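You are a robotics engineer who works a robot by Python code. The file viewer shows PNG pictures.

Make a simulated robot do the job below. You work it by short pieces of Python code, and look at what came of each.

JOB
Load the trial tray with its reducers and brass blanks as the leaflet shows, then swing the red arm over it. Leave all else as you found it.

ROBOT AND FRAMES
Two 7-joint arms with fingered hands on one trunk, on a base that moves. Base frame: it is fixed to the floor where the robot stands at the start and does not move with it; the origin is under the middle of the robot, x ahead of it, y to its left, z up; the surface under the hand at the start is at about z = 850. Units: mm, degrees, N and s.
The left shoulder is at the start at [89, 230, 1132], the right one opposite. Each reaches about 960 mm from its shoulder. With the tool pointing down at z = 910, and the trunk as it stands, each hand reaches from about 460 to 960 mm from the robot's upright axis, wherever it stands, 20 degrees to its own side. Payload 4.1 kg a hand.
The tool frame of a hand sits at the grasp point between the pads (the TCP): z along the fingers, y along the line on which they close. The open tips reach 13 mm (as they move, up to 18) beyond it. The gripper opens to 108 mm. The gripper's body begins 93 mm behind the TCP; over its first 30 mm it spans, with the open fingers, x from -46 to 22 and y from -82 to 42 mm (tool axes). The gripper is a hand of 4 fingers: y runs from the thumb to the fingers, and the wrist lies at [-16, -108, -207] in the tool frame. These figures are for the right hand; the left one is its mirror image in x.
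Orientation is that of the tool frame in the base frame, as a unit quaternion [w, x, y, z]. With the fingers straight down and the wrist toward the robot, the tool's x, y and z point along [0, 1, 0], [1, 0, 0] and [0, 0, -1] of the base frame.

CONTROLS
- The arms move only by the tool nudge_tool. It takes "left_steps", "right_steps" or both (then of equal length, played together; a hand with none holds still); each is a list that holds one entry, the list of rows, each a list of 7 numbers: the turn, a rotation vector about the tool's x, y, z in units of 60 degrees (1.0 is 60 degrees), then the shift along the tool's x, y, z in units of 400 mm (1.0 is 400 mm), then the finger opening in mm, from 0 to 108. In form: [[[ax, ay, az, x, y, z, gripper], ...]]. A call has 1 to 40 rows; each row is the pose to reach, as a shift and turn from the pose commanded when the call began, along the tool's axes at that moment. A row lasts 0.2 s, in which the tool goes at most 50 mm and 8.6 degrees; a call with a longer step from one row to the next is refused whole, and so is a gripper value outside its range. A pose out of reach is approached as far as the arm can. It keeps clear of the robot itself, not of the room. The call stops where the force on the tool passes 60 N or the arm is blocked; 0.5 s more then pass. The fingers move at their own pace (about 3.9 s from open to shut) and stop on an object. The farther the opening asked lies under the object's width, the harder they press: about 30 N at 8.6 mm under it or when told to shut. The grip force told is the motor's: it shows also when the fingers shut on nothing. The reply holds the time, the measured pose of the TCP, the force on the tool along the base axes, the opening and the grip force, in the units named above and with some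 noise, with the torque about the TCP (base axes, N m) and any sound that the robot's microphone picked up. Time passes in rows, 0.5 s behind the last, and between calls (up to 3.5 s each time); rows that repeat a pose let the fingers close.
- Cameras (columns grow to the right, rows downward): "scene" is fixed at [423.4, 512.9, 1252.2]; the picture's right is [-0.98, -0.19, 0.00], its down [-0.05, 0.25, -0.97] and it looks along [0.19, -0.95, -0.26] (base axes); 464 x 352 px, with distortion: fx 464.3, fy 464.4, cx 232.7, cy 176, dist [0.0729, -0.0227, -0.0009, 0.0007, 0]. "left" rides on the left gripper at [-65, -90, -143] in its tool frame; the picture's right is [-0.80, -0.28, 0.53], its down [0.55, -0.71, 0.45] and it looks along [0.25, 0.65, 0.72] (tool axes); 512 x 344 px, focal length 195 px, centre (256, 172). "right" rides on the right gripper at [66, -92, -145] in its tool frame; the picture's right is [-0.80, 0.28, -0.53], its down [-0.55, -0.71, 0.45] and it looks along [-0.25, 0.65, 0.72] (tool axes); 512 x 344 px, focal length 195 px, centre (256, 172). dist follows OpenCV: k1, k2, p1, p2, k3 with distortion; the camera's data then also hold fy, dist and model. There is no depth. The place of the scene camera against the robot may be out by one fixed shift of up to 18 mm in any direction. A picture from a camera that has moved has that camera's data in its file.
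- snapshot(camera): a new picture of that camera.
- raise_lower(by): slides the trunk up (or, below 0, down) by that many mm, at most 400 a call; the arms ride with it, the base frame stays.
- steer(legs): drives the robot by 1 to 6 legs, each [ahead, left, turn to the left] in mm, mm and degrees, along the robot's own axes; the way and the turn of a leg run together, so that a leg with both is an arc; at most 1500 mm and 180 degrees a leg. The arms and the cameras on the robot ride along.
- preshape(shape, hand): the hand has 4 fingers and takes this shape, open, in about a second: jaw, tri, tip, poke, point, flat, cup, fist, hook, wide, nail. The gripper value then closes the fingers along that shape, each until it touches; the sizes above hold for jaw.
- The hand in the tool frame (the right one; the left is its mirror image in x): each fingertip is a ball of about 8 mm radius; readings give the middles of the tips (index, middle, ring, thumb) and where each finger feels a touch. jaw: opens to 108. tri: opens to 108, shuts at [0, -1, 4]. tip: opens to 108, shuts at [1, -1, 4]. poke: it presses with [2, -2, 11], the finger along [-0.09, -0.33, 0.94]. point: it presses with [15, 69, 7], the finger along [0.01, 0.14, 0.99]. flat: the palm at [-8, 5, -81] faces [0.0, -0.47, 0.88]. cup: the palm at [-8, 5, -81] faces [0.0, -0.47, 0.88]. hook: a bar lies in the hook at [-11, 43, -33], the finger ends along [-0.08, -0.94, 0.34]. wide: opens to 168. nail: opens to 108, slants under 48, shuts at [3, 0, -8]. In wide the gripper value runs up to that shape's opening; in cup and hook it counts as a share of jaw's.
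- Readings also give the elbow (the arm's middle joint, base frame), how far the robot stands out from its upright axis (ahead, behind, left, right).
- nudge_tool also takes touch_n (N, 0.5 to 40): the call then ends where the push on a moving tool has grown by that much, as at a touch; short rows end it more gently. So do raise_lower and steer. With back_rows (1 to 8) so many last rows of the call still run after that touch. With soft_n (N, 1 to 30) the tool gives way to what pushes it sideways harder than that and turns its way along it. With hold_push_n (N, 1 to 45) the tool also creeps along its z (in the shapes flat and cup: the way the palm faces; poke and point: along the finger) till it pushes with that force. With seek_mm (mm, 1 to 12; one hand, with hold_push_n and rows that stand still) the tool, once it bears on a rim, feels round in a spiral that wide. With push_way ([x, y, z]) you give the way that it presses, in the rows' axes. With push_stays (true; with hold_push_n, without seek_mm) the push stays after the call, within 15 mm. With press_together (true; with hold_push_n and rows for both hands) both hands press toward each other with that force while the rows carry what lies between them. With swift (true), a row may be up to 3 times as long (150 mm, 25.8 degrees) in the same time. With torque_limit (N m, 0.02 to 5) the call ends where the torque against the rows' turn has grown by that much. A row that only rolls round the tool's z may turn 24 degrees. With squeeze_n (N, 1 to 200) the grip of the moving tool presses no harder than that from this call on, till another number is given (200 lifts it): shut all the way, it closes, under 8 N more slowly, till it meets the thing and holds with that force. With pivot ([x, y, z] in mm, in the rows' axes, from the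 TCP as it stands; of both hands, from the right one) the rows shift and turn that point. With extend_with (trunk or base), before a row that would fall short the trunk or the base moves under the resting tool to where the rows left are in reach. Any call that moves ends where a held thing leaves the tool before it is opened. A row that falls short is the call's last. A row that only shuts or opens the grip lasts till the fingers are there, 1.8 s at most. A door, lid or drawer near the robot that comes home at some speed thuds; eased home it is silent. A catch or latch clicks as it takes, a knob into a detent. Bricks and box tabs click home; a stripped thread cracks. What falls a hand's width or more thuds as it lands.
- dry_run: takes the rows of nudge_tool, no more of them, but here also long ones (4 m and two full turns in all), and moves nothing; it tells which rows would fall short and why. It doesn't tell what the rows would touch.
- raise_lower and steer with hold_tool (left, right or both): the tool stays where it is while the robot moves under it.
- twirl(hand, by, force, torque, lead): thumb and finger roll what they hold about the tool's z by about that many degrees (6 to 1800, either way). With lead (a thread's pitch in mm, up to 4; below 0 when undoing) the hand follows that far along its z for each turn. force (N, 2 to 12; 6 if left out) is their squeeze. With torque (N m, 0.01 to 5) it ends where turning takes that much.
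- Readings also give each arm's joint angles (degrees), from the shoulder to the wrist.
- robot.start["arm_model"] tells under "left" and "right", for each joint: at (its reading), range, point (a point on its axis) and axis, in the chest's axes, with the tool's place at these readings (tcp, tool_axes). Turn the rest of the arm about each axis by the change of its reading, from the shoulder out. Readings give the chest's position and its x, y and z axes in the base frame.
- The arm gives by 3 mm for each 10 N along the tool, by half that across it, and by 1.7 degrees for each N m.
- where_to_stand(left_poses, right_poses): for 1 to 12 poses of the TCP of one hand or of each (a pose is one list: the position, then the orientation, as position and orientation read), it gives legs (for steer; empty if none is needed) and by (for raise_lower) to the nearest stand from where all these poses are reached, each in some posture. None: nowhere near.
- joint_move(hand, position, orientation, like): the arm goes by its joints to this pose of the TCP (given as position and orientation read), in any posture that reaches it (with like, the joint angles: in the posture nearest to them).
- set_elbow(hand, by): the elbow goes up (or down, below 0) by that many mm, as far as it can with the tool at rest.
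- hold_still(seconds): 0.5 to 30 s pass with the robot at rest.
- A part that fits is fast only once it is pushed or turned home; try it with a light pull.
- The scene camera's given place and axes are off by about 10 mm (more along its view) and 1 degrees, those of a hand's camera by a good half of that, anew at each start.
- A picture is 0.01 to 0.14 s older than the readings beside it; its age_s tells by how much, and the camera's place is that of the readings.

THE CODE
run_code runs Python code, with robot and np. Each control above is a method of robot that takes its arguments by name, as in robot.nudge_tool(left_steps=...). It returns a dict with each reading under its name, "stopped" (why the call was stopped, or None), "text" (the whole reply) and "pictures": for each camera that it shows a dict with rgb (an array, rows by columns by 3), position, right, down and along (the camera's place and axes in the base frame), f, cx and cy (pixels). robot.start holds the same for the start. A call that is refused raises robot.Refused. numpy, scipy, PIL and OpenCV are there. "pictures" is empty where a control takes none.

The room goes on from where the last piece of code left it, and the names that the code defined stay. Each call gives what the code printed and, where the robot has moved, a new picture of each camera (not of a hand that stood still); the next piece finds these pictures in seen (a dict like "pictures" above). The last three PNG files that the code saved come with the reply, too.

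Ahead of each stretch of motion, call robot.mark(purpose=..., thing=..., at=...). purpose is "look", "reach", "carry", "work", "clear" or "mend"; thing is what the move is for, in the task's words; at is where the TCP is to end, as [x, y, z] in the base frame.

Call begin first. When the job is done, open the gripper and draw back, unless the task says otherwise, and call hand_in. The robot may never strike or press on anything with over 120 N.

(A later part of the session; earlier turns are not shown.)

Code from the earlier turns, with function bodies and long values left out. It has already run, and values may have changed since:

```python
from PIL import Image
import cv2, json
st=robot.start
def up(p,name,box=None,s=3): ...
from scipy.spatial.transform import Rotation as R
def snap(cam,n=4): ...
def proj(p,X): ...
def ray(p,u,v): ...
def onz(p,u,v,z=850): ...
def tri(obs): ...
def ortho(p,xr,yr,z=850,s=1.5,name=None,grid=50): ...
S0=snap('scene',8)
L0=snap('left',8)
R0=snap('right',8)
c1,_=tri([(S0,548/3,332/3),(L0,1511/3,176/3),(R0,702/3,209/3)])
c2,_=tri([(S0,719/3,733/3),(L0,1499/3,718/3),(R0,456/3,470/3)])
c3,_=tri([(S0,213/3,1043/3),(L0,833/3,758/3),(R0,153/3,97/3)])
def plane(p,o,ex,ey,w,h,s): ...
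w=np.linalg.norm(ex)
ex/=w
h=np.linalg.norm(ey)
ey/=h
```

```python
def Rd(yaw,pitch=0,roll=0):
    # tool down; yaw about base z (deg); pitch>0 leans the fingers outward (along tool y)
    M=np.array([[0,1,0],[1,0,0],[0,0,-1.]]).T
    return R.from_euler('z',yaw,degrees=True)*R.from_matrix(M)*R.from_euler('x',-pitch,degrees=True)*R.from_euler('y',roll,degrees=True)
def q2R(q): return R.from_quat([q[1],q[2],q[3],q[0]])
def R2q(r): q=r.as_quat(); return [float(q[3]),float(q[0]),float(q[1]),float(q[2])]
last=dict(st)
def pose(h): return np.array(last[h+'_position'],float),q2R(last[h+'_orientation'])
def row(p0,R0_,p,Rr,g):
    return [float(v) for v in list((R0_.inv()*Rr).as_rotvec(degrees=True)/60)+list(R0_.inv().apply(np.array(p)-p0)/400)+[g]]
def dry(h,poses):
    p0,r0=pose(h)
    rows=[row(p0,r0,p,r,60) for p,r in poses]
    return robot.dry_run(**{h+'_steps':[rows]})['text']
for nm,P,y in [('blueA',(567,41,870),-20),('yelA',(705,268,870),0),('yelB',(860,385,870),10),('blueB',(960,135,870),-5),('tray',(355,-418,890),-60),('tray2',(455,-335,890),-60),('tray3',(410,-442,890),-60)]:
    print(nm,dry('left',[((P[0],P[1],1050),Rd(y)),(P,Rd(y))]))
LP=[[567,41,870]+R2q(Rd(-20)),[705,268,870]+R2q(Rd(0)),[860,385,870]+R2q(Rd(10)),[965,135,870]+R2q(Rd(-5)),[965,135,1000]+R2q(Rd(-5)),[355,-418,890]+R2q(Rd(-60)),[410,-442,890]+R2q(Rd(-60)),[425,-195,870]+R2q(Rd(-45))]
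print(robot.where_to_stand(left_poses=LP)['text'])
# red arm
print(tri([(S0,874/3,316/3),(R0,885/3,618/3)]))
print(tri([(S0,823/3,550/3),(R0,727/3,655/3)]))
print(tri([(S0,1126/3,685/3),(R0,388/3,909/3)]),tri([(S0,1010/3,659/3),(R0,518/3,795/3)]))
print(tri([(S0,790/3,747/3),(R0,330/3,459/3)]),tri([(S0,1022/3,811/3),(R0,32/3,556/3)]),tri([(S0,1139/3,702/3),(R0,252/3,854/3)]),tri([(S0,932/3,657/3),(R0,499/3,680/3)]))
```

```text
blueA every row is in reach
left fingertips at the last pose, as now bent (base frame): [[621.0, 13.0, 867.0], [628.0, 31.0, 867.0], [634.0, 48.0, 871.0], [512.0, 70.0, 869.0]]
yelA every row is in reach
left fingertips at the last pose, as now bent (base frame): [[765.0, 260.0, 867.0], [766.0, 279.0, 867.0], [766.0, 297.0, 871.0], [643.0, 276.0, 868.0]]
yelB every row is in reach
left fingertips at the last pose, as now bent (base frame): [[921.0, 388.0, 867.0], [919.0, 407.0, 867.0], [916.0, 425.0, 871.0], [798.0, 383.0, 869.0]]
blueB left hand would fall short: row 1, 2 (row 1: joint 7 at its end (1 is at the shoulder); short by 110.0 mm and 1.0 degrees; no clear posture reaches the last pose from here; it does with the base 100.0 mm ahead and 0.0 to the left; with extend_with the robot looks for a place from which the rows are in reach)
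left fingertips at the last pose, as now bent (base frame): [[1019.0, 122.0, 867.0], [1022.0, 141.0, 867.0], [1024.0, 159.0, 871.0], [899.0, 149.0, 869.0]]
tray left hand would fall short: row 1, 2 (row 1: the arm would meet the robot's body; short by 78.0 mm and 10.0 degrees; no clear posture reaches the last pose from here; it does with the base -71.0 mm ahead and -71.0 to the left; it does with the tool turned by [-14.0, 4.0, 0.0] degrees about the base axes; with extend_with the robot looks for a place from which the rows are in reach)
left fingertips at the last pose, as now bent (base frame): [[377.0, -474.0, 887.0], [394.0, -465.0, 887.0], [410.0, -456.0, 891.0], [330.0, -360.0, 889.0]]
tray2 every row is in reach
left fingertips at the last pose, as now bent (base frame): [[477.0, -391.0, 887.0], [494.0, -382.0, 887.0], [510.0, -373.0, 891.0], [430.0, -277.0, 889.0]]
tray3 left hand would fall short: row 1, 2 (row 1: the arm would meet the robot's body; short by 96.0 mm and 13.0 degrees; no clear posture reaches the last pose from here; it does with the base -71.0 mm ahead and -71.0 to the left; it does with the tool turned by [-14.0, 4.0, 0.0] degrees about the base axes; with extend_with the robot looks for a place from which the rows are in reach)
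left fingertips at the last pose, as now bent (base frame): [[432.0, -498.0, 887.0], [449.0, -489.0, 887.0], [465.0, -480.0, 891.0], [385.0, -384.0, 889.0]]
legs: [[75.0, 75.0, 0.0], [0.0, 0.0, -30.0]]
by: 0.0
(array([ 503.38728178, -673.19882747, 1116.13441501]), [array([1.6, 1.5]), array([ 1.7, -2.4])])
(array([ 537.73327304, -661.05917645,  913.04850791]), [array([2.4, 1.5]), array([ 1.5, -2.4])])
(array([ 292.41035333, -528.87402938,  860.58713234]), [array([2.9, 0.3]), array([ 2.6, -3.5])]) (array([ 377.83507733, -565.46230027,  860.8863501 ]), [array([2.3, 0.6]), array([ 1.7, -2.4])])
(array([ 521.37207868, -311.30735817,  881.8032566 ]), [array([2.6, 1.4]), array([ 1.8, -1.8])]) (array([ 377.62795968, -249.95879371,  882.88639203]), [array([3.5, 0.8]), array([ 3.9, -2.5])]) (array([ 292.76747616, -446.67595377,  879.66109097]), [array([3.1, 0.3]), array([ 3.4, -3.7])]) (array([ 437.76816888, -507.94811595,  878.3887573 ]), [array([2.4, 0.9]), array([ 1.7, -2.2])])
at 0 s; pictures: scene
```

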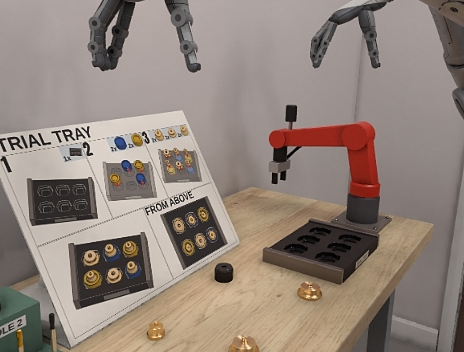

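```python
from scipy.spatial.transform import Slerp
LOG=[]
cmd={}   # commanded pose per hand, as far as known
gapc={'left':108.,'right':108.}
def upd(r,show=True,h=None):
    global last
    last.update({k:v for k,v in r.items() if k!='pictures'})
    LOG.append({k:v for k,v in r.items() if k!='pictures'})
    if show:
        keep=[l for l in r['text'].split('\n') if not (h and l.startswith(('right' if h=='left' else 'left')+'_')) and not l.startswith(('chest','stands','trunk'))]
        print('\n'.join(keep))
    return r
def curve(pts,rad=60):
    # polyline with rounded corners -> dense points and the waypoint parameter of each
    pts=[np.array(p,float) for p in pts]; out=[pts[0]]; par=[0.]
    n=len(pts)
    for i in range(1,n-1):
        a,b,c=pts[i-1],pts[i],pts[i+1]; la=np.linalg.norm(b-a); lc=np.linalg.norm(c-b)
        r_=rad[i-1] if np.ndim(rad) else rad
        da=min(r_,la*(0.5 if i>1 else 0.75)); dc=min(r_,lc*(0.5 if i<n-2 else 0.75))
        A=b+(a-b)*da/la; C=b+(c-b)*dc/lc
        for t in np.linspace(0,1,15):
            out.append((1-t)**2*A+2*t*(1-t)*b+t*t*C); par.append((1-t)**2*(i-da/la)+2*t*(1-t)*i+t*t*(i+dc/lc))
    out.append(pts[-1]); par.append(n-1.)
    return np.array(out),np.array(par)
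def plan(h,wps,vmax=42,acc=12,rad=60,start=None,wmax=7.5):
    # wps: list of (pos, Rot or None)
    p0,r0=start if start else pose(h)
    P=[p0]+[w[0] for w in wps]; Rs=[r0]
    for w in wps: Rs.append(w[1] if w[1] is not None else Rs[-1])
    C,par=curve(P,rad); sl=Slerp(np.arange(len(Rs)),R.concatenate(Rs))
    RR=sl(np.clip(par,0,len(Rs)-1))
    ds=np.maximum(np.linalg.norm(np.diff(C,axis=0),axis=1),np.degrees((RR[:-1].inv()*RR[1:]).magnitude())*vmax/wmax)+1e-9
    s=np.r_[0,np.cumsum(ds)]; Ls=s[-1]
    for n in range(1,200):
        v=np.array([min(vmax,acc*(i+1),acc*(n-i)) for i in range(n)],float)
        if v.sum()>=Ls: break
    ss=np.cumsum(v)*Ls/v.sum()
    return [(np.array([np.interp(x,s,C[:,k]) for k in range(3)]),sl(min(np.interp(x,s,par),len(Rs)-1))) for x in ss]
def go(h,wps,gap=None,vmax=42,acc=12,rad=60,test=False,show=True,hold=0,**kw):
    p0,r0=pose(h)
    ps=plan(h,wps,vmax,acc,rad)
    g=gapc[h] if gap is None else gap
    rows=[row(p0,r0,p,r,float(g)) for p,r in ps]; rows+= [rows[-1]]*hold
    if test:
        print(len(rows),robot.dry_run(**{h+'_steps':[rows]})['text']); return
    r=robot.nudge_tool(**{h+'_steps':[rows]},**kw); gapc[h]=g
    return upd(r,show,h)
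VIEWS=[]
def view(cam,n=4):
    p=snap(cam,n); p['cam']=cam
    if cam!='scene': p['tcp'],p['R']=pose(cam)
    p['t']=last['time_s']; VIEWS.append(p); return p
for p,c in((S0,'scene'),(L0,'left'),(R0,'right')):
    p['cam']=c;p['t']=0
    if c!='scene': p['tcp'],p['R']=pose(c)
    VIEWS.append(p)
go('left',[((525,20,1110),Rd(0)),((560,38,950),Rd(-10)),((567,41,870),Rd(-10))],test=True)
robot.mark(purpose='reach',thing='near blue reducer',at=[567,41,870])
upd(robot.preshape(shape='tri',hand='left'),h='left')
go('left',[((525,20,1110),Rd(0))],gap=70)
L1=view('left',6)
ortho(L1,(300,1100),(-450,750),s=1.3,name='a.png')
up(L1,'b.png')
```

```text
14 every row is in reach
left fingertips at the last pose, as now bent (base frame): [[625.0, 23.0, 867.0], [629.0, 41.0, 867.0], [632.0, 59.0, 871.0], [508.0, 60.0, 869.0]]
time_s: 0.9
left_position: [653.5, -119.8, 1216.1]
left_orientation: [-0.001, 0.707, 0.707, 0.0]
left_contact_force: [0.5, 0.0, -0.4]
left_moment: [0.0, -0.03, 0.01]
left_finger_gap: 105.5
left_grip_force: 0.2
left_shape: tri
left_fingertips: [[-10.3, 61.1, 3.8], [9.5, 62.8, 4.3], [27.6, -7.7, -57.8], [7.5, -61.1, 2.4]]
left_joint angles: [119.9, 25.0, -69.9, 55.1, -98.2, 90.8, -124.3]
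left_elbow: [415.2, 195.9, 1328.7]
robot x, y, heading: [-2.4, -1.3, 0.1]
time_s: 3.0
left_position: [525.2, 19.9, 1110.0]
left_orientation: [0.0, 0.707, 0.707, 0.001]
left_contact_force: [0.8, -0.7, 0.5]
left_moment: [-0.03, -0.02, 0.01]
left_finger_gap: 70.5
left_grip_force: 0.2
left_shape: tri
left_fingertips: [[-7.9, 41.7, 4.3], [10.1, 43.1, 4.4], [27.1, -8.0, -60.3], [5.2, -42.8, 3.1]]
left_joint angles: [110.0, 50.2, -68.8, 107.4, -97.2, 91.8, -98.8]
left_elbow: [404.9, 370.0, 1303.0]
left joints allow a turn about the tool's z of: [60.0, -310.0]
robot x, y, heading: [-2.4, -1.3, 0.1]
at 3 s; pictures: scene, left, a.png, b.png
```

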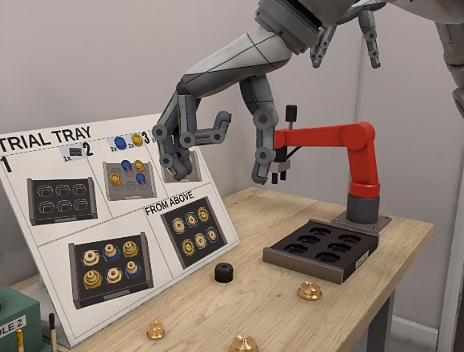

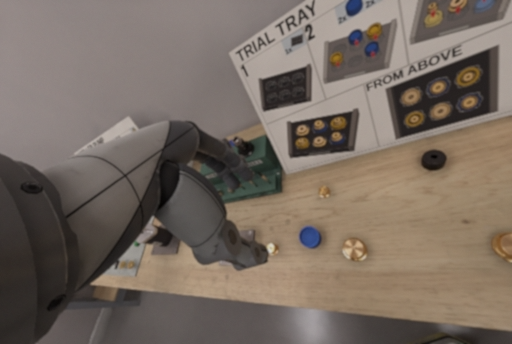

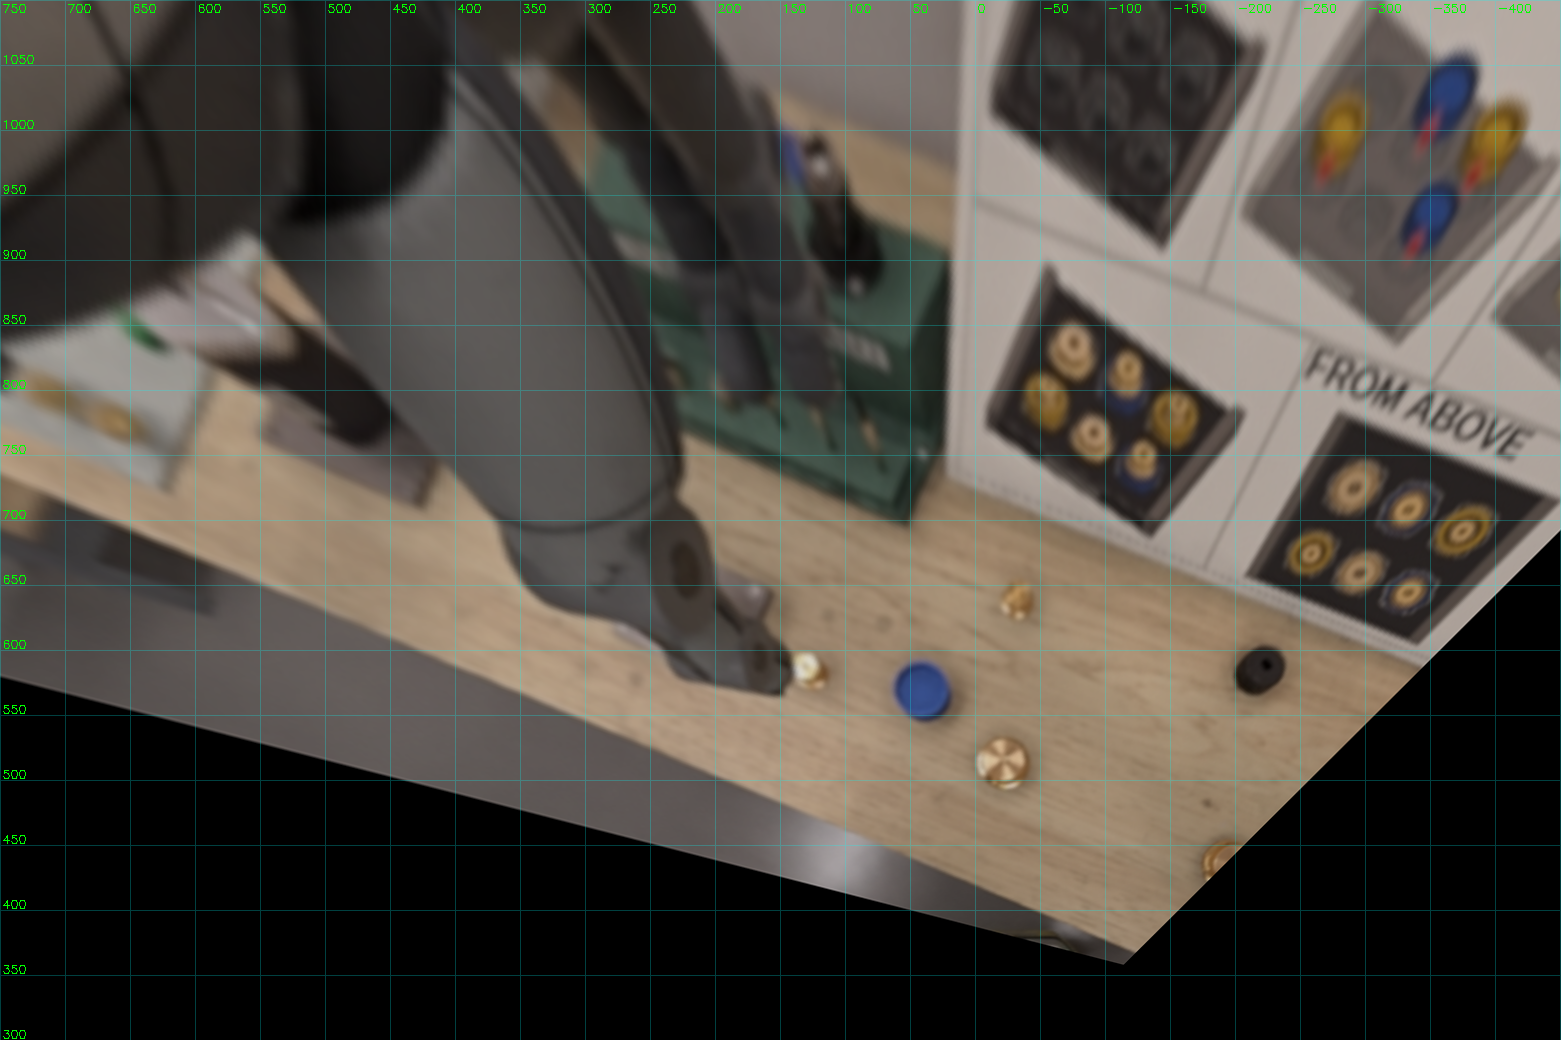

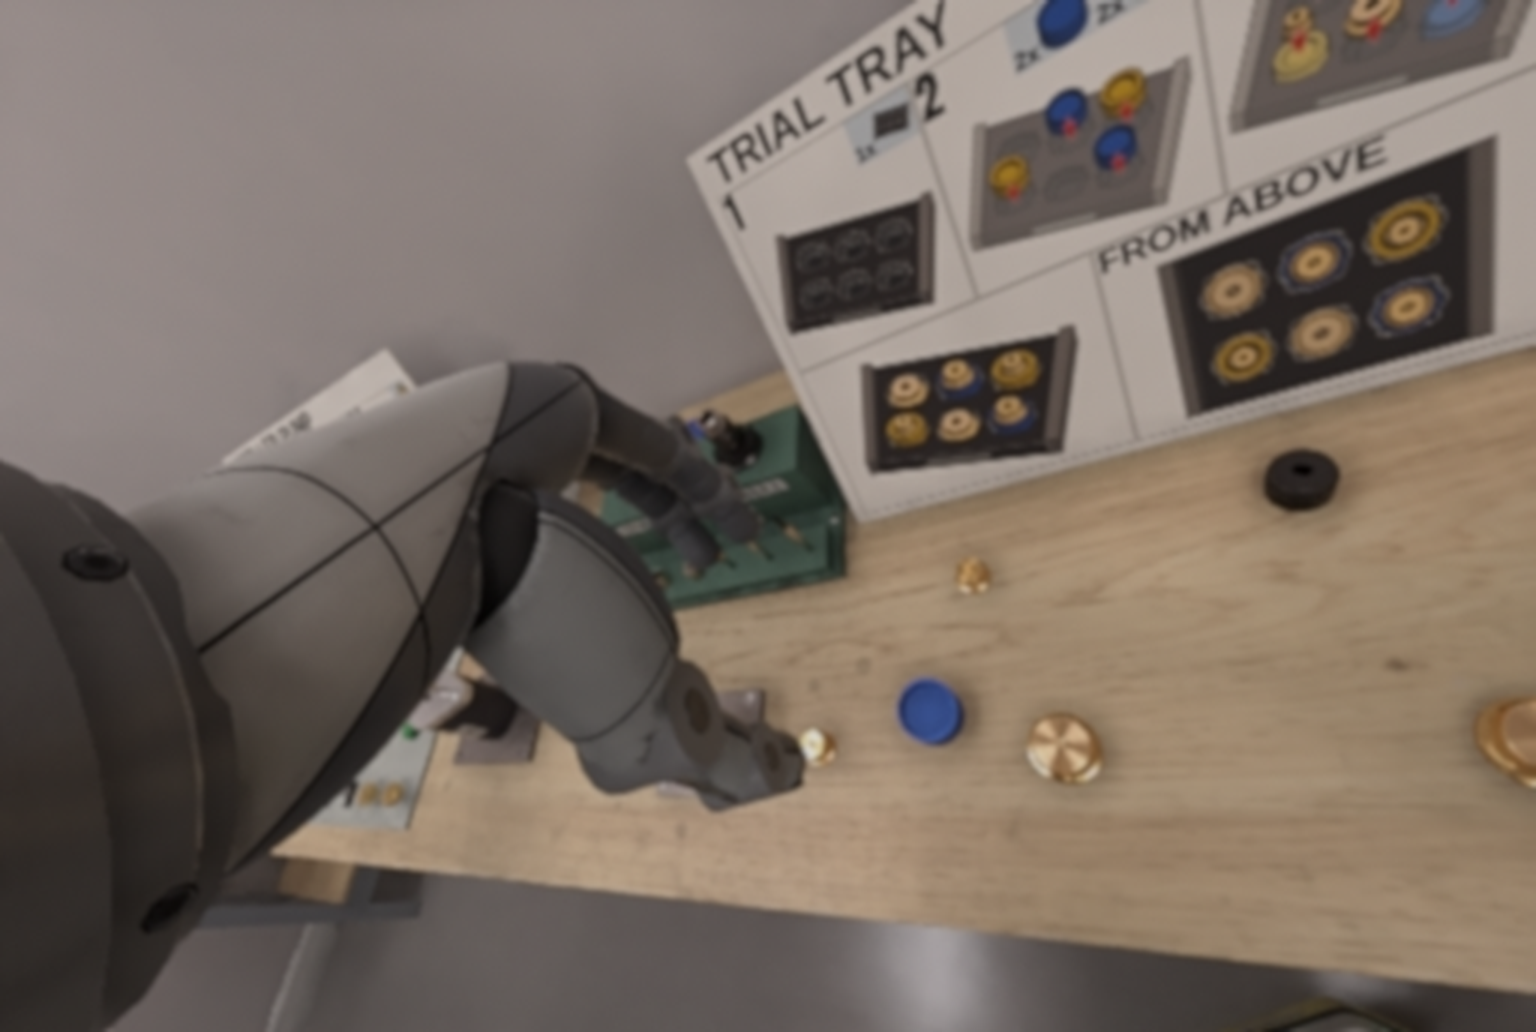

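```python
print(tri([(L0,894/3,996/3),(L1,928/3,711/3)]))
S1=view('scene',4); R1=view('right',4)
go('left',[((562,36,925),Rd(-30))],gap=66)
L2=view('left',6); S2=view('scene',4)
ortho(L2,(400,800),(-250,300),s=2.5,name='a.png')
up(L2,'b.png')
```

```text
(array([567.77908442,  40.7475184 , 849.38821447]), [array([-0.2, -0.1]), array([0.2, 0. ])])
time_s: 6.0
left_position: [563.8, 38.0, 928.0]
left_orientation: [0.001, 0.866, 0.501, -0.002]
left_contact_force: [-0.1, 0.0, -0.5]
left_moment: [-0.01, -0.01, 0.01]
left_finger_gap: 66.4
left_grip_force: 0.0
left_shape: tri
left_fingertips: [[-8.6, 39.6, 4.2], [9.8, 40.5, 3.9], [27.1, -8.0, -60.3], [4.0, -40.6, 2.9]]
left_joint angles: [87.3, 54.2, -73.6, 111.7, -110.8, 62.9, -127.0]
left_elbow: [414.7, 430.8, 1170.9]
left joints allow a turn about the tool's z of: [20.0, -340.0]
robot x, y, heading: [-2.4, -1.3, 0.1]
at 6 s; pictures: scene, left, a.png, b.png
```

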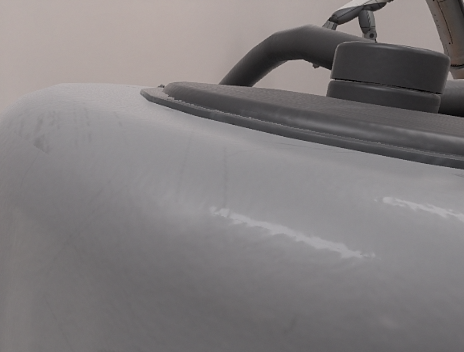

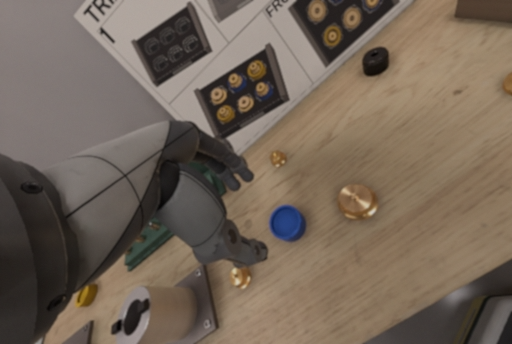

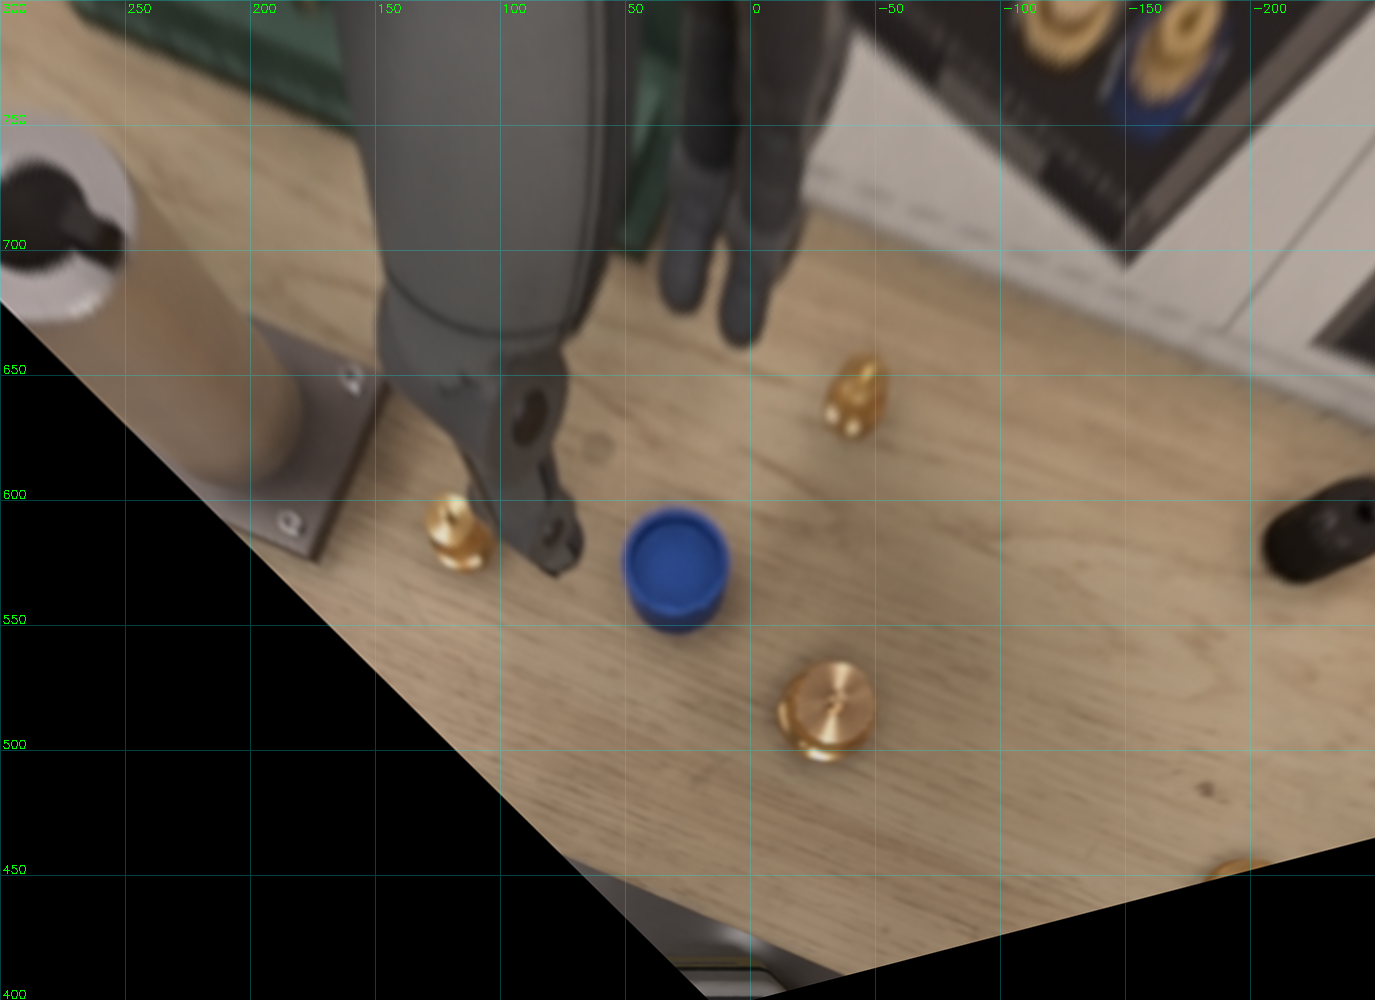

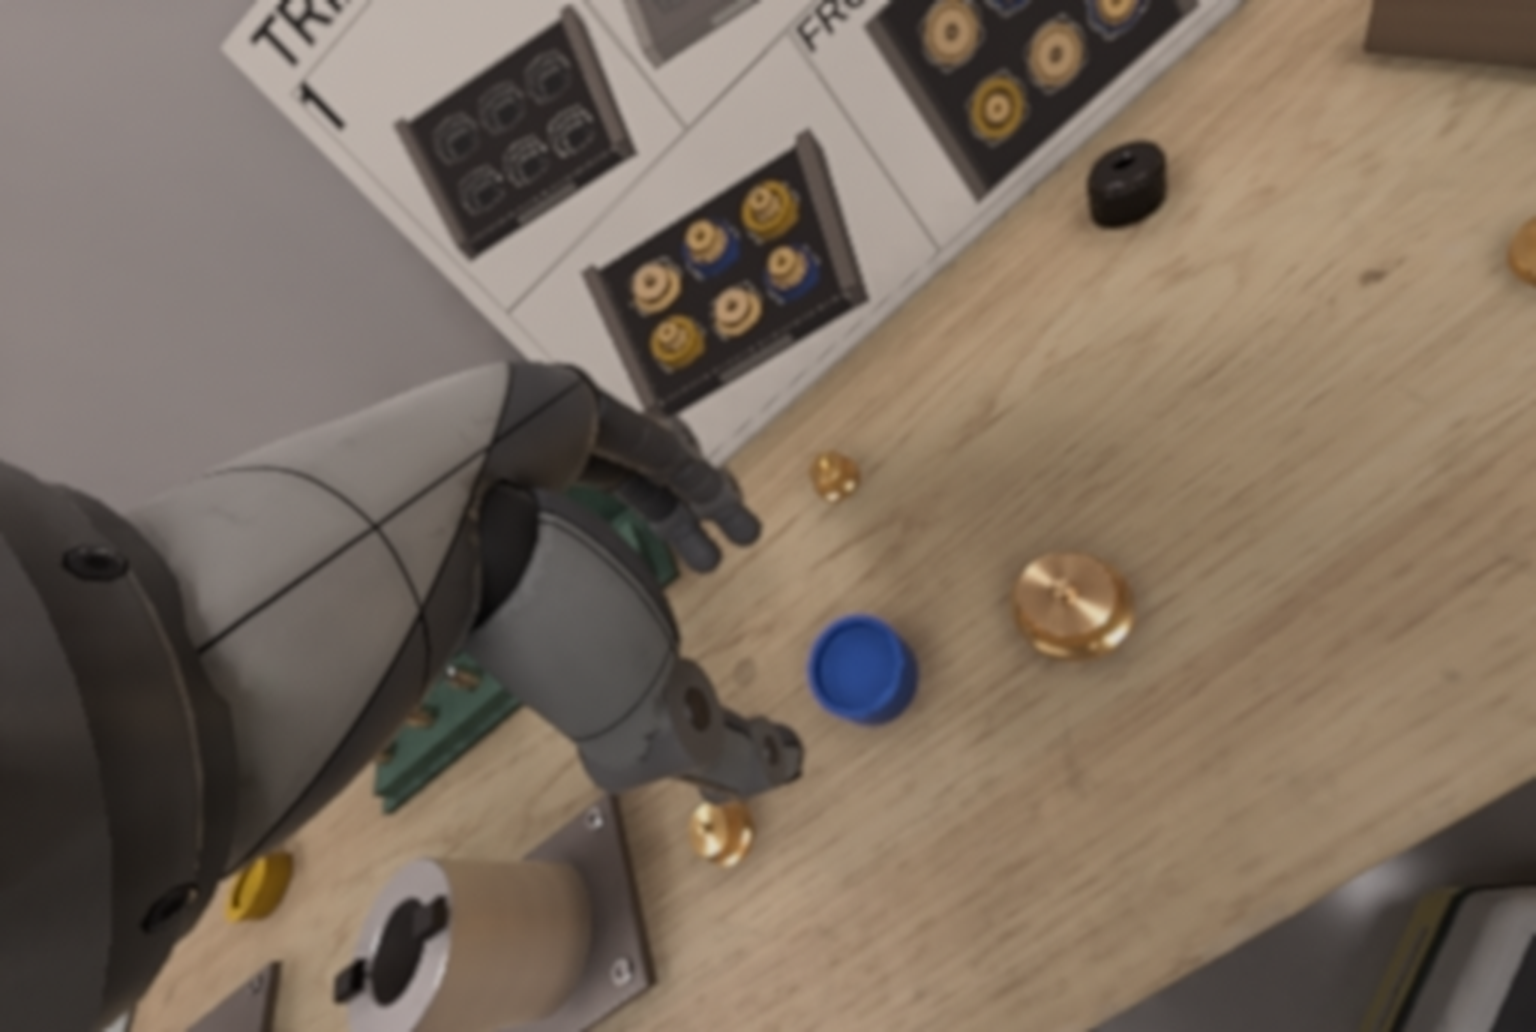

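```python
r=robot.snapshot(camera='left'); print(r.keys())
def camM(p): return np.stack([p['right'],p['down'],p['along']],1)
for p in (L0,L1,L2):
    print(p['R'].inv().apply(p['position']-p['tcp']).round(1), (p['R'].inv().as_matrix()@camM(p)).T.round(4).tolist())
ims=[ortho(p,(400,760),(-300,230),s=1.45) for p in (L0,L1,L2,R0)]
Image.fromarray(np.vstack([np.hstack(ims[:2]),np.hstack(ims[2:])])).save('a.png')
def draw(p,pts,name,box=None,s=4,col=(255,0,0),lines=()):
    im=Image.fromarray(p['rgb']); 
    box=box or (0,0,im.width,im.height)
    im=np.ascontiguousarray(np.array(im.crop(box).resize((int((box[2]-box[0])*s),int((box[3]-box[1])*s)),Image.BICUBIC)))
    f=lambda X:((proj(p,np.array(X,float))+0.5-box[:2])*s-0.5)
    if len(pts):
        for u in f(pts): cv2.circle(im,(int(round(u[0])),int(round(u[1]))),2,col,-1)
    for l in lines: cv2.polylines(im,[np.round(f(l)*16).astype(np.int32)],False,(0,255,0),1,cv2.LINE_AA,4)
    if name: Image.fromarray(im).save(name)
    return im
draw(L2,L2['tcp']+L2['R'].apply(np.array(last['left_fingertips'])),'b.png',(180,130,330,300),6);
```

```text
dict_keys(['stopped', 'text', 'taken', 'pictures'])
[ -64.3  -88.9 -141.8] [[-0.7972, -0.2834, 0.5332], [0.5497, -0.706, 0.4466], [0.2499, 0.6491, 0.7185]]
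[ -64.7  -90.6 -142.6] [[-0.7978, -0.2827, 0.5326], [0.5485, -0.7072, 0.4461], [0.2505, 0.648, 0.7193]]
[ -66.9  -90.9 -142. ] [[-0.7961, -0.2849, 0.5338], [0.552, -0.7032, 0.4479], [0.2479, 0.6514, 0.7172]]
at 6 s; pictures: a.png, b.png
```

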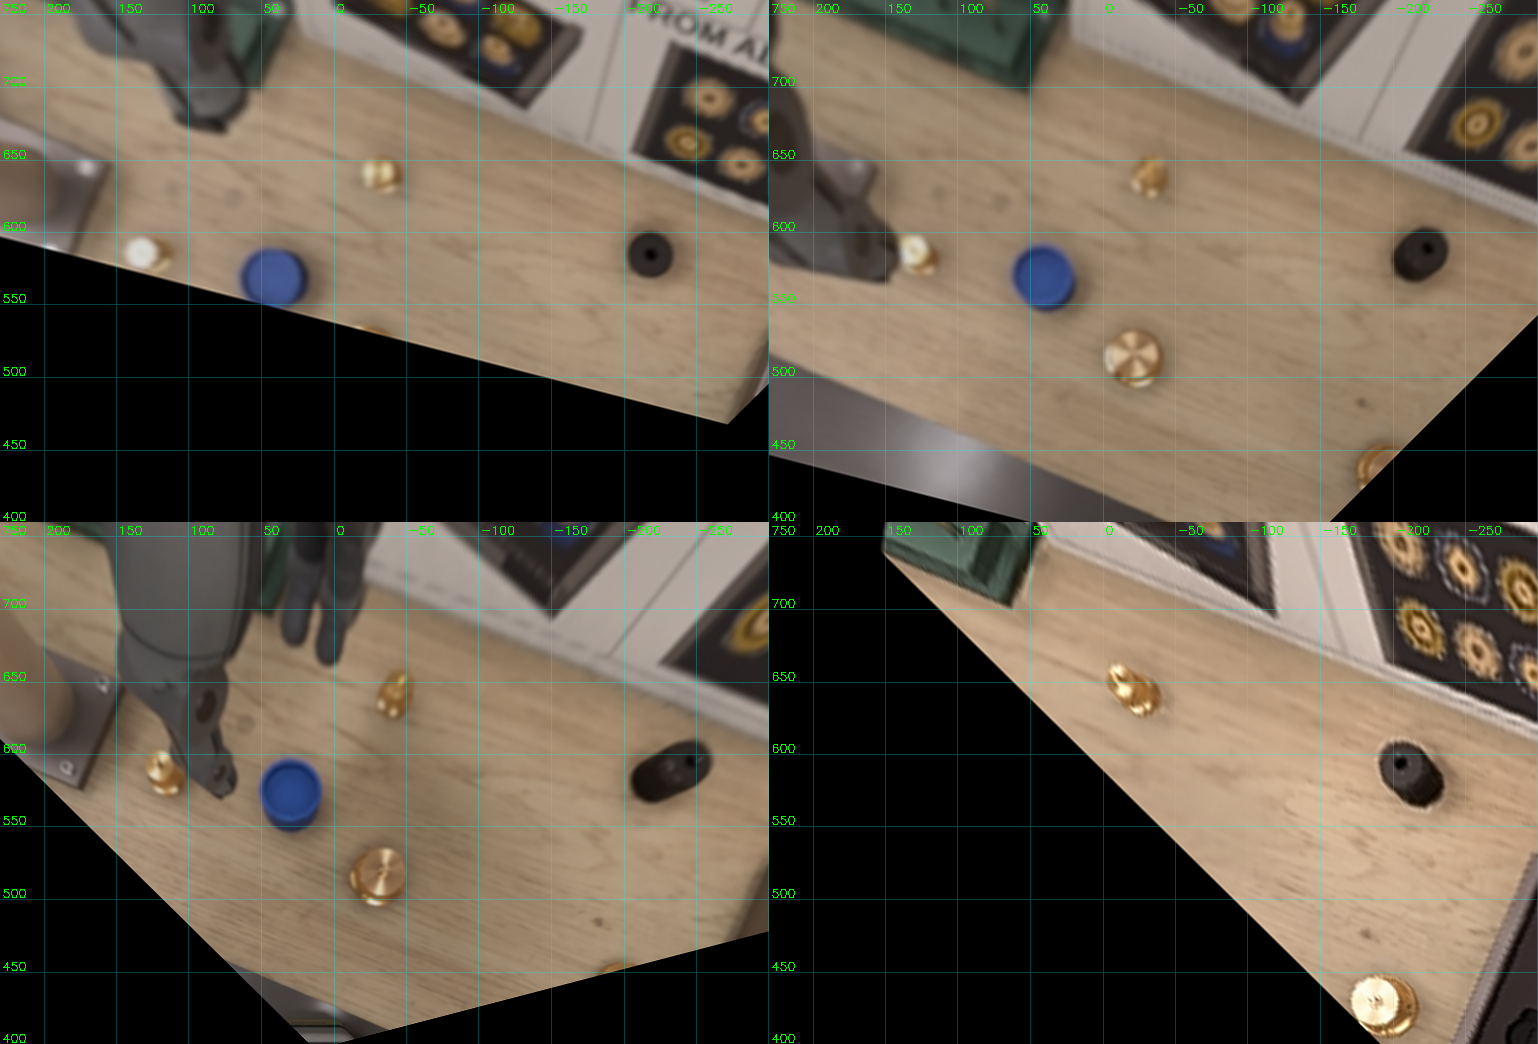

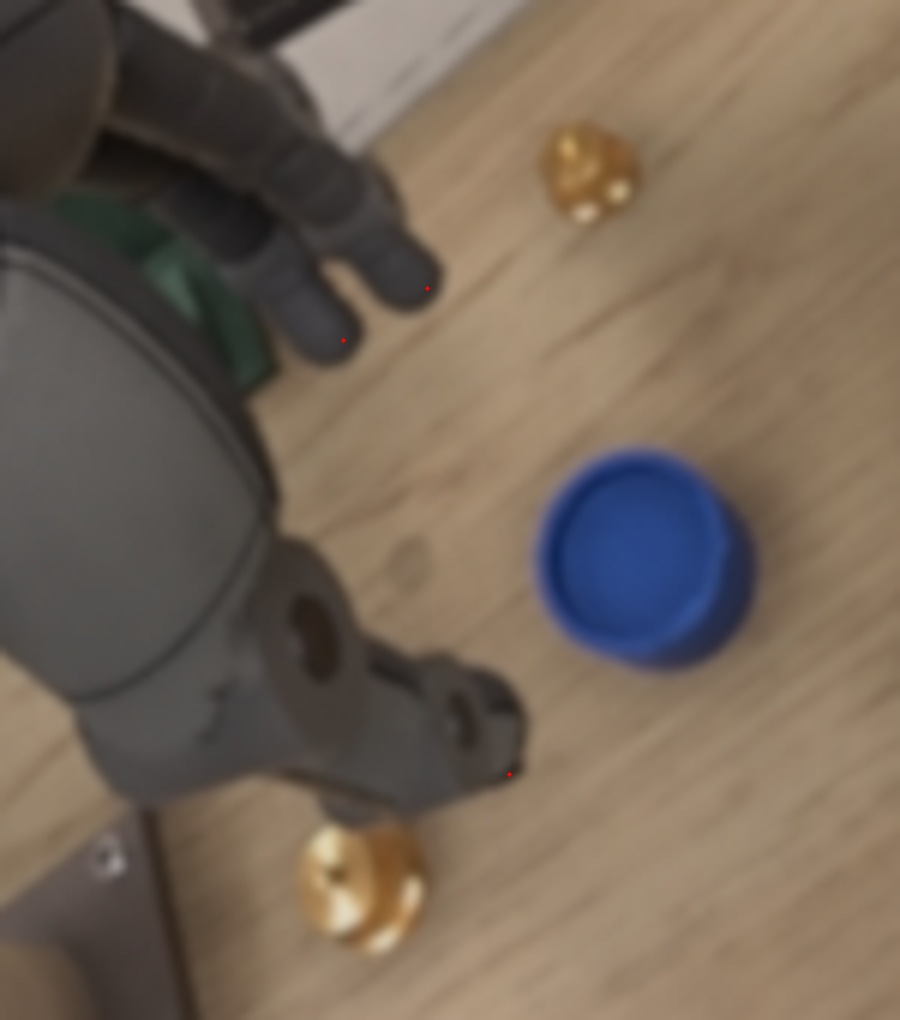

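```python
from scipy.optimize import least_squares
CAL={'left':np.zeros(6),'right':np.zeros(6),'scene':np.zeros(6)}
def cal(p,c=None,extra=None):
    c=CAL[p['cam']] if c is None else c
    M=camM(p); U,_,Vt=np.linalg.svd(M); M=U@Vt
    q=dict(p); M2=M@R.from_rotvec(c[:3],degrees=True).as_matrix(); pos=p['position']+M@c[3:]
    if extra is not None:
        M2=R.from_rotvec(extra[:3],degrees=True).as_matrix()@M2; pos=pos+extra[3:]
    q['position']=pos; q['right'],q['down'],q['along']=M2.T
    return q
ZT=850.
LEAF=dict(o=c1-ex*w,ex=ex.copy(),ey=(ey-ex*(ey@ex))/np.linalg.norm(ey-ex*(ey@ex)),w=w,h=h); LEAF['n']=np.cross(LEAF['ex'],LEAF['ey'])
HM={'left':np.array([[0,150],[45,165],[170,115],[200,120],[255,160],[275,200],[275,270],[235,275],[190,268],[155,225],[50,344],[0,344]]),
    'right':np.array([[512,120],[370,98],[330,103],[260,155],[265,185],[290,200],[230,290],[235,320],[330,288],[400,230],[505,344],[512,344]])}
def pmask(p,wood):
    m=np.ones(p['rgb'].shape[:2],np.uint8)
    if p['cam'] in HM: cv2.fillPoly(m,[HM[p['cam']].astype(np.int32)],0)
    if wood:
        hsv=cv2.cvtColor(cv2.GaussianBlur(p['rgb'],(0,0),0.7),cv2.COLOR_RGB2HSV)
        m&=((hsv[...,0]>=9)&(hsv[...,0]<=22)&(hsv[...,1]>55)&(hsv[...,1]<118)&(hsv[...,2]>85)).astype(np.uint8)
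    m[:2]=0;m[-2:]=0;m[:,:2]=0;m[:,-2:]=0
    return cv2.erode(m,np.ones((5,5),np.uint8))
def rect(p,o,ex,ey,w,h,wood,sg):
    q=cal(p); a,b=np.meshgrid(np.arange(0,w,1.),np.arange(0,h,1.))
    U=proj(q,o+a[...,None]*ex+b[...,None]*ey).astype(np.float32)
    g=cv2.remap(np.log(p['rgb'].astype(np.float32).mean(2)+20),U[...,0],U[...,1],cv2.INTER_CUBIC)
    m=cv2.remap(pmask(p,wood),U[...,0],U[...,1],cv2.INTER_NEAREST).astype(np.float32)
    B=lambda s:cv2.GaussianBlur(g*m,(0,0),s)/(cv2.GaussianBlur(m,(0,0),s)+1e-6)
    return (B(sg)-B(sg*4))*m,m
def match(A,B,kind,hw=16,sr=14,thr=0.72):
    if kind=='t': o,e1,e2,w_,h_=np.array([150,-850,ZT]),np.array([1.,0,0]),np.array([0,1.,0]),950,1600
    else: o,e1,e2,w_,h_=LEAF['o']+LEAF['ex']*8+LEAF['ey']*5,LEAF['ex'],LEAF['ey'],LEAF['w']-16,LEAF['h']-16
    a,ma=rect(A,o,e1,e2,w_,h_,kind=='t',2.); b,mb=rect(B,o,e1,e2,w_,h_,kind=='t',2.)
    m=(cv2.blur(ma*mb,(2*hw+5,2*hw+5),borderType=cv2.BORDER_CONSTANT)>0.97).astype(np.uint8)
    pts=cv2.goodFeaturesToTrack(a,80,0.02,16,mask=m,blockSize=15)
    out=[]
    if pts is None: return out
    for x,y in pts[:,0].astype(int):
        if min(x,y)<hw+sr or x+hw+sr>=a.shape[1] or y+hw+sr>=a.shape[0]: continue
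        c=cv2.matchTemplate(b[y-hw-sr:y+hw+sr+1,x-hw-sr:x+hw+sr+1],a[y-hw:y+hw+1,x-hw:x+hw+1],cv2.TM_CCOEFF_NORMED)
        j,i=np.unravel_index(c.argmax(),c.shape)
        if c[j,i]<thr or min(i,j)<1 or max(i,j)>=2*sr: continue
        gx=np.array([(c[j,i+1]-c[j,i-1])/2,(c[j+1,i]-c[j-1,i])/2]); xy=(c[j+1,i+1]+c[j-1,i-1]-c[j+1,i-1]-c[j-1,i+1])/4
        H=np.array([[c[j,i+1]+c[j,i-1]-2*c[j,i],xy],[xy,c[j+1,i]+c[j-1,i]-2*c[j,i]]])
        ev,V=np.linalg.eigh(-H)
        if ev[0]<=0.003: continue
        d=np.array([i-sr,j-sr])-np.linalg.solve(H,gx)
        W=(V*np.sqrt(np.minimum(ev/0.05,1))).T
        out.append((proj(cal(A),(o+x*e1+y*e2)[None])[0],proj(cal(B),(o+(x+d[0])*e1+(y+d[1])*e2)[None])[0],W,d,c[j,i],o+x*e1+y*e2))
    return out
def rays(p,U):
    x=(U[:,0]-p['cx'])/p['f']; y=(U[:,1]-p['cy'])/p.get('fy',p['f'])
    if 'dist' in p:
        K=np.array([[p['f'],0,p['cx']],[0,p['fy'],p['cy']],[0,0,1]]); x,y=cv2.undistortPoints(U[:,None].astype(float),K,np.array(p['dist']))[:,0].T
    return p['along']+x[:,None]*p['right']+y[:,None]*p['down']
def hit(p,U,o,n):
    d=rays(p,U); return p['position']+d*(((o-p['position'])@n)/(d@n))[:,None]
def BA(views,pairs,sp=0.6,sr_=0.1,zprior=None,verbose=True,more=None):
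    global ZT
    D=[]
    for i,j in pairs:
        for k in 'tl':
            m=match(views[i],views[j],k)
            if len(m)>=3: D.append((i,j,k,np.array([x[0] for x in m]),np.array([x[1] for x in m]),np.array([x[2] for x in m])))
    cams=['left','right','scene']; nv=len(views)
    def res(x,det=False):
        C={c:x[6*i:6*i+6] for i,c in enumerate(cams)}; zt=x[18]; E=x[22:].reshape(nv,6)
        Q=[cal(v,C[v['cam']],E[i]) for i,v in enumerate(views)]
        ln=LEAF['n']+x[19]*0.01*LEAF['ex']+x[20]*0.01*LEAF['ey']; lo=LEAF['o']+LEAF['ex']*210+LEAF['ey']*150+x[21]*LEAF['n']
        out=[]
        for i,j,k,Ua,Ub,W in D:
            if k=='t': d=(hit(Q[j],Ub,np.array([0,0,zt]),np.array([0,0,1.]))-hit(Q[i],Ua,np.array([0,0,zt]),np.array([0,0,1.])))[:,:2]
            else: d=(hit(Q[j],Ub,lo,ln)-hit(Q[i],Ua,lo,ln))@np.stack([LEAF['ex'],LEAF['ey']],1)
            e=np.einsum('nij,nj->ni',W,d)
            if det and verbose: print(i,j,k,len(d),'med',np.median(np.linalg.norm(e,axis=1)).round(2),end=' | ')
            e=e.ravel()/0.7; out.append(np.sign(e)*np.sqrt(2*np.log1p(e*e/2)))
        for c in cams: out.append(C[c]/(np.array([.4,.4,.4,4,4,5])*(2.5 if c=='scene' else 1)))
        out.append((E/np.array([sr_]*3+[sp]*3)).ravel()); out.append(x[19:22]/20)
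        out.append([(zt-zprior[0])/zprior[1]] if zprior else [(zt-850)/10])
        if more: out.append(more(C,zt))
        return np.concatenate(out)
    x0=np.r_[np.concatenate([CAL[c] for c in cams]),ZT,0,0,0,np.zeros(6*nv)]
    s=least_squares(res,x0,diff_step=None,x_scale='jac'); res(s.x,True)
    sd=np.sqrt(np.diag(np.linalg.inv(s.jac.T@s.jac)))
    print()
    for i,c in enumerate(cams): CAL[c]=s.x[6*i:6*i+6].copy(); print(c,CAL[c].round(2),'+-',sd[6*i:6*i+6].round(2))
    ZT=s.x[18]; print('table',ZT.round(1),sd[18].round(1),'leaf',s.x[19:22].round(1))
    x=s.x; ln=LEAF['n']+x[19]*0.01*LEAF['ex']+x[20]*0.01*LEAF['ey']; ln/=np.linalg.norm(ln); lo=LEAF['o']+LEAF['ex']*210+LEAF['ey']*150+x[21]*LEAF['n']
    e1=LEAF['ex']-ln*(ln@LEAF['ex']); e1/=np.linalg.norm(e1); e2=np.cross(ln,e1); LEAF.update(n=ln,ex=e1,ey=e2,o=lo-210*e1-150*e2)
    if verbose: print(s.x[22:].reshape(nv,6).round(2))
    return s
np.set_printoptions(suppress=True,linewidth=150)
import itertools
V=[L0,L1,L2,R0,S0]
for it in range(3): s=BA(V,list(itertools.combinations(range(5),2)),verbose=it==2)
```

```text
left [ -0.06   0.37  -0.11   2.56  -0.95 -19.96] +- [0.13 0.12 0.15 2.02 1.87 2.46]
right [-0.27 -0.16 -0.36 -4.72  0.74  8.54] +- [0.15 0.15 0.16 2.48 2.3  2.86]
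scene [ 0.23  0.67 -1.24  3.74 12.05 16.33] +- [0.16 0.22 0.12 2.81 3.42 2.42]
table 854.9 3.0 leaf [ 1.2  1.8 -5.5]

left [ -0.04   0.33  -0.14   2.13  -1.21 -19.75] +- [0.12 0.1  0.14 1.99 1.82 2.4 ]
right [-0.18 -0.1  -0.35 -5.1   0.67  8.72] +- [0.14 0.13 0.15 2.42 2.18 2.8 ]
scene [ 0.23  0.59 -1.22  4.29 11.63 16.43] +- [0.1  0.2  0.11 2.3  2.89 2.21]
table 855.2 3.0 leaf [-0.1 -0.1  0.1]
0 1 t 51 med 0.15 | 0 1 l 56 med 0.2 | 0 2 t 44 med 0.19 | 0 2 l 23 med 0.32 | 0 3 t 43 med 0.24 | 0 3 l 63 med 0.3 | 0 4 t 38 med 0.17 | 0 4 l 67 med 0.4 | 1 2 t 46 med 0.17 | 1 2 l 30 med 0.26 | 1 3 t 24 med 0.2 | 1 3 l 48 med 0.29 | 1 4 t 35 med 0.2 | 1 4 l 59 med 0.37 | 2 3 t 22 med 0.22 | 2 3 l 19 med 0.25 | 2 4 t 28 med 0.18 | 2 4 l 28 med 0.38 | 3 4 t 50 med 0.24 | 3 4 l 55 med 0.16 | 
left [ -0.02   0.33  -0.14   2.09  -1.01 -19.8 ] +- [0.12 0.1  0.14 1.99 1.83 2.4 ]
right [-0.19 -0.12 -0.34 -5.2   0.51  8.72] +- [0.14 0.13 0.16 2.43 2.19 2.81]
scene [ 0.23  0.6  -1.22  4.23 11.63 16.45] +- [0.1  0.2  0.11 2.31 2.89 2.23]
table 855.3 3.0 leaf [ 0.   0.  -0.2]
[[ 0.   -0.   -0.01 -0.31  0.01  0.38]
 [-0.01 -0.02 -0.08  0.37 -0.37 -0.34]
 [ 0.01  0.03  0.09 -0.1   0.33  0.15]
 [-0.01  0.02  0.01  0.04  0.06 -0.16]
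 [-0.    0.01 -0.   -0.01 -0.03 -0.05]]
at 6 s; pictures: none, as the robot has not moved
```

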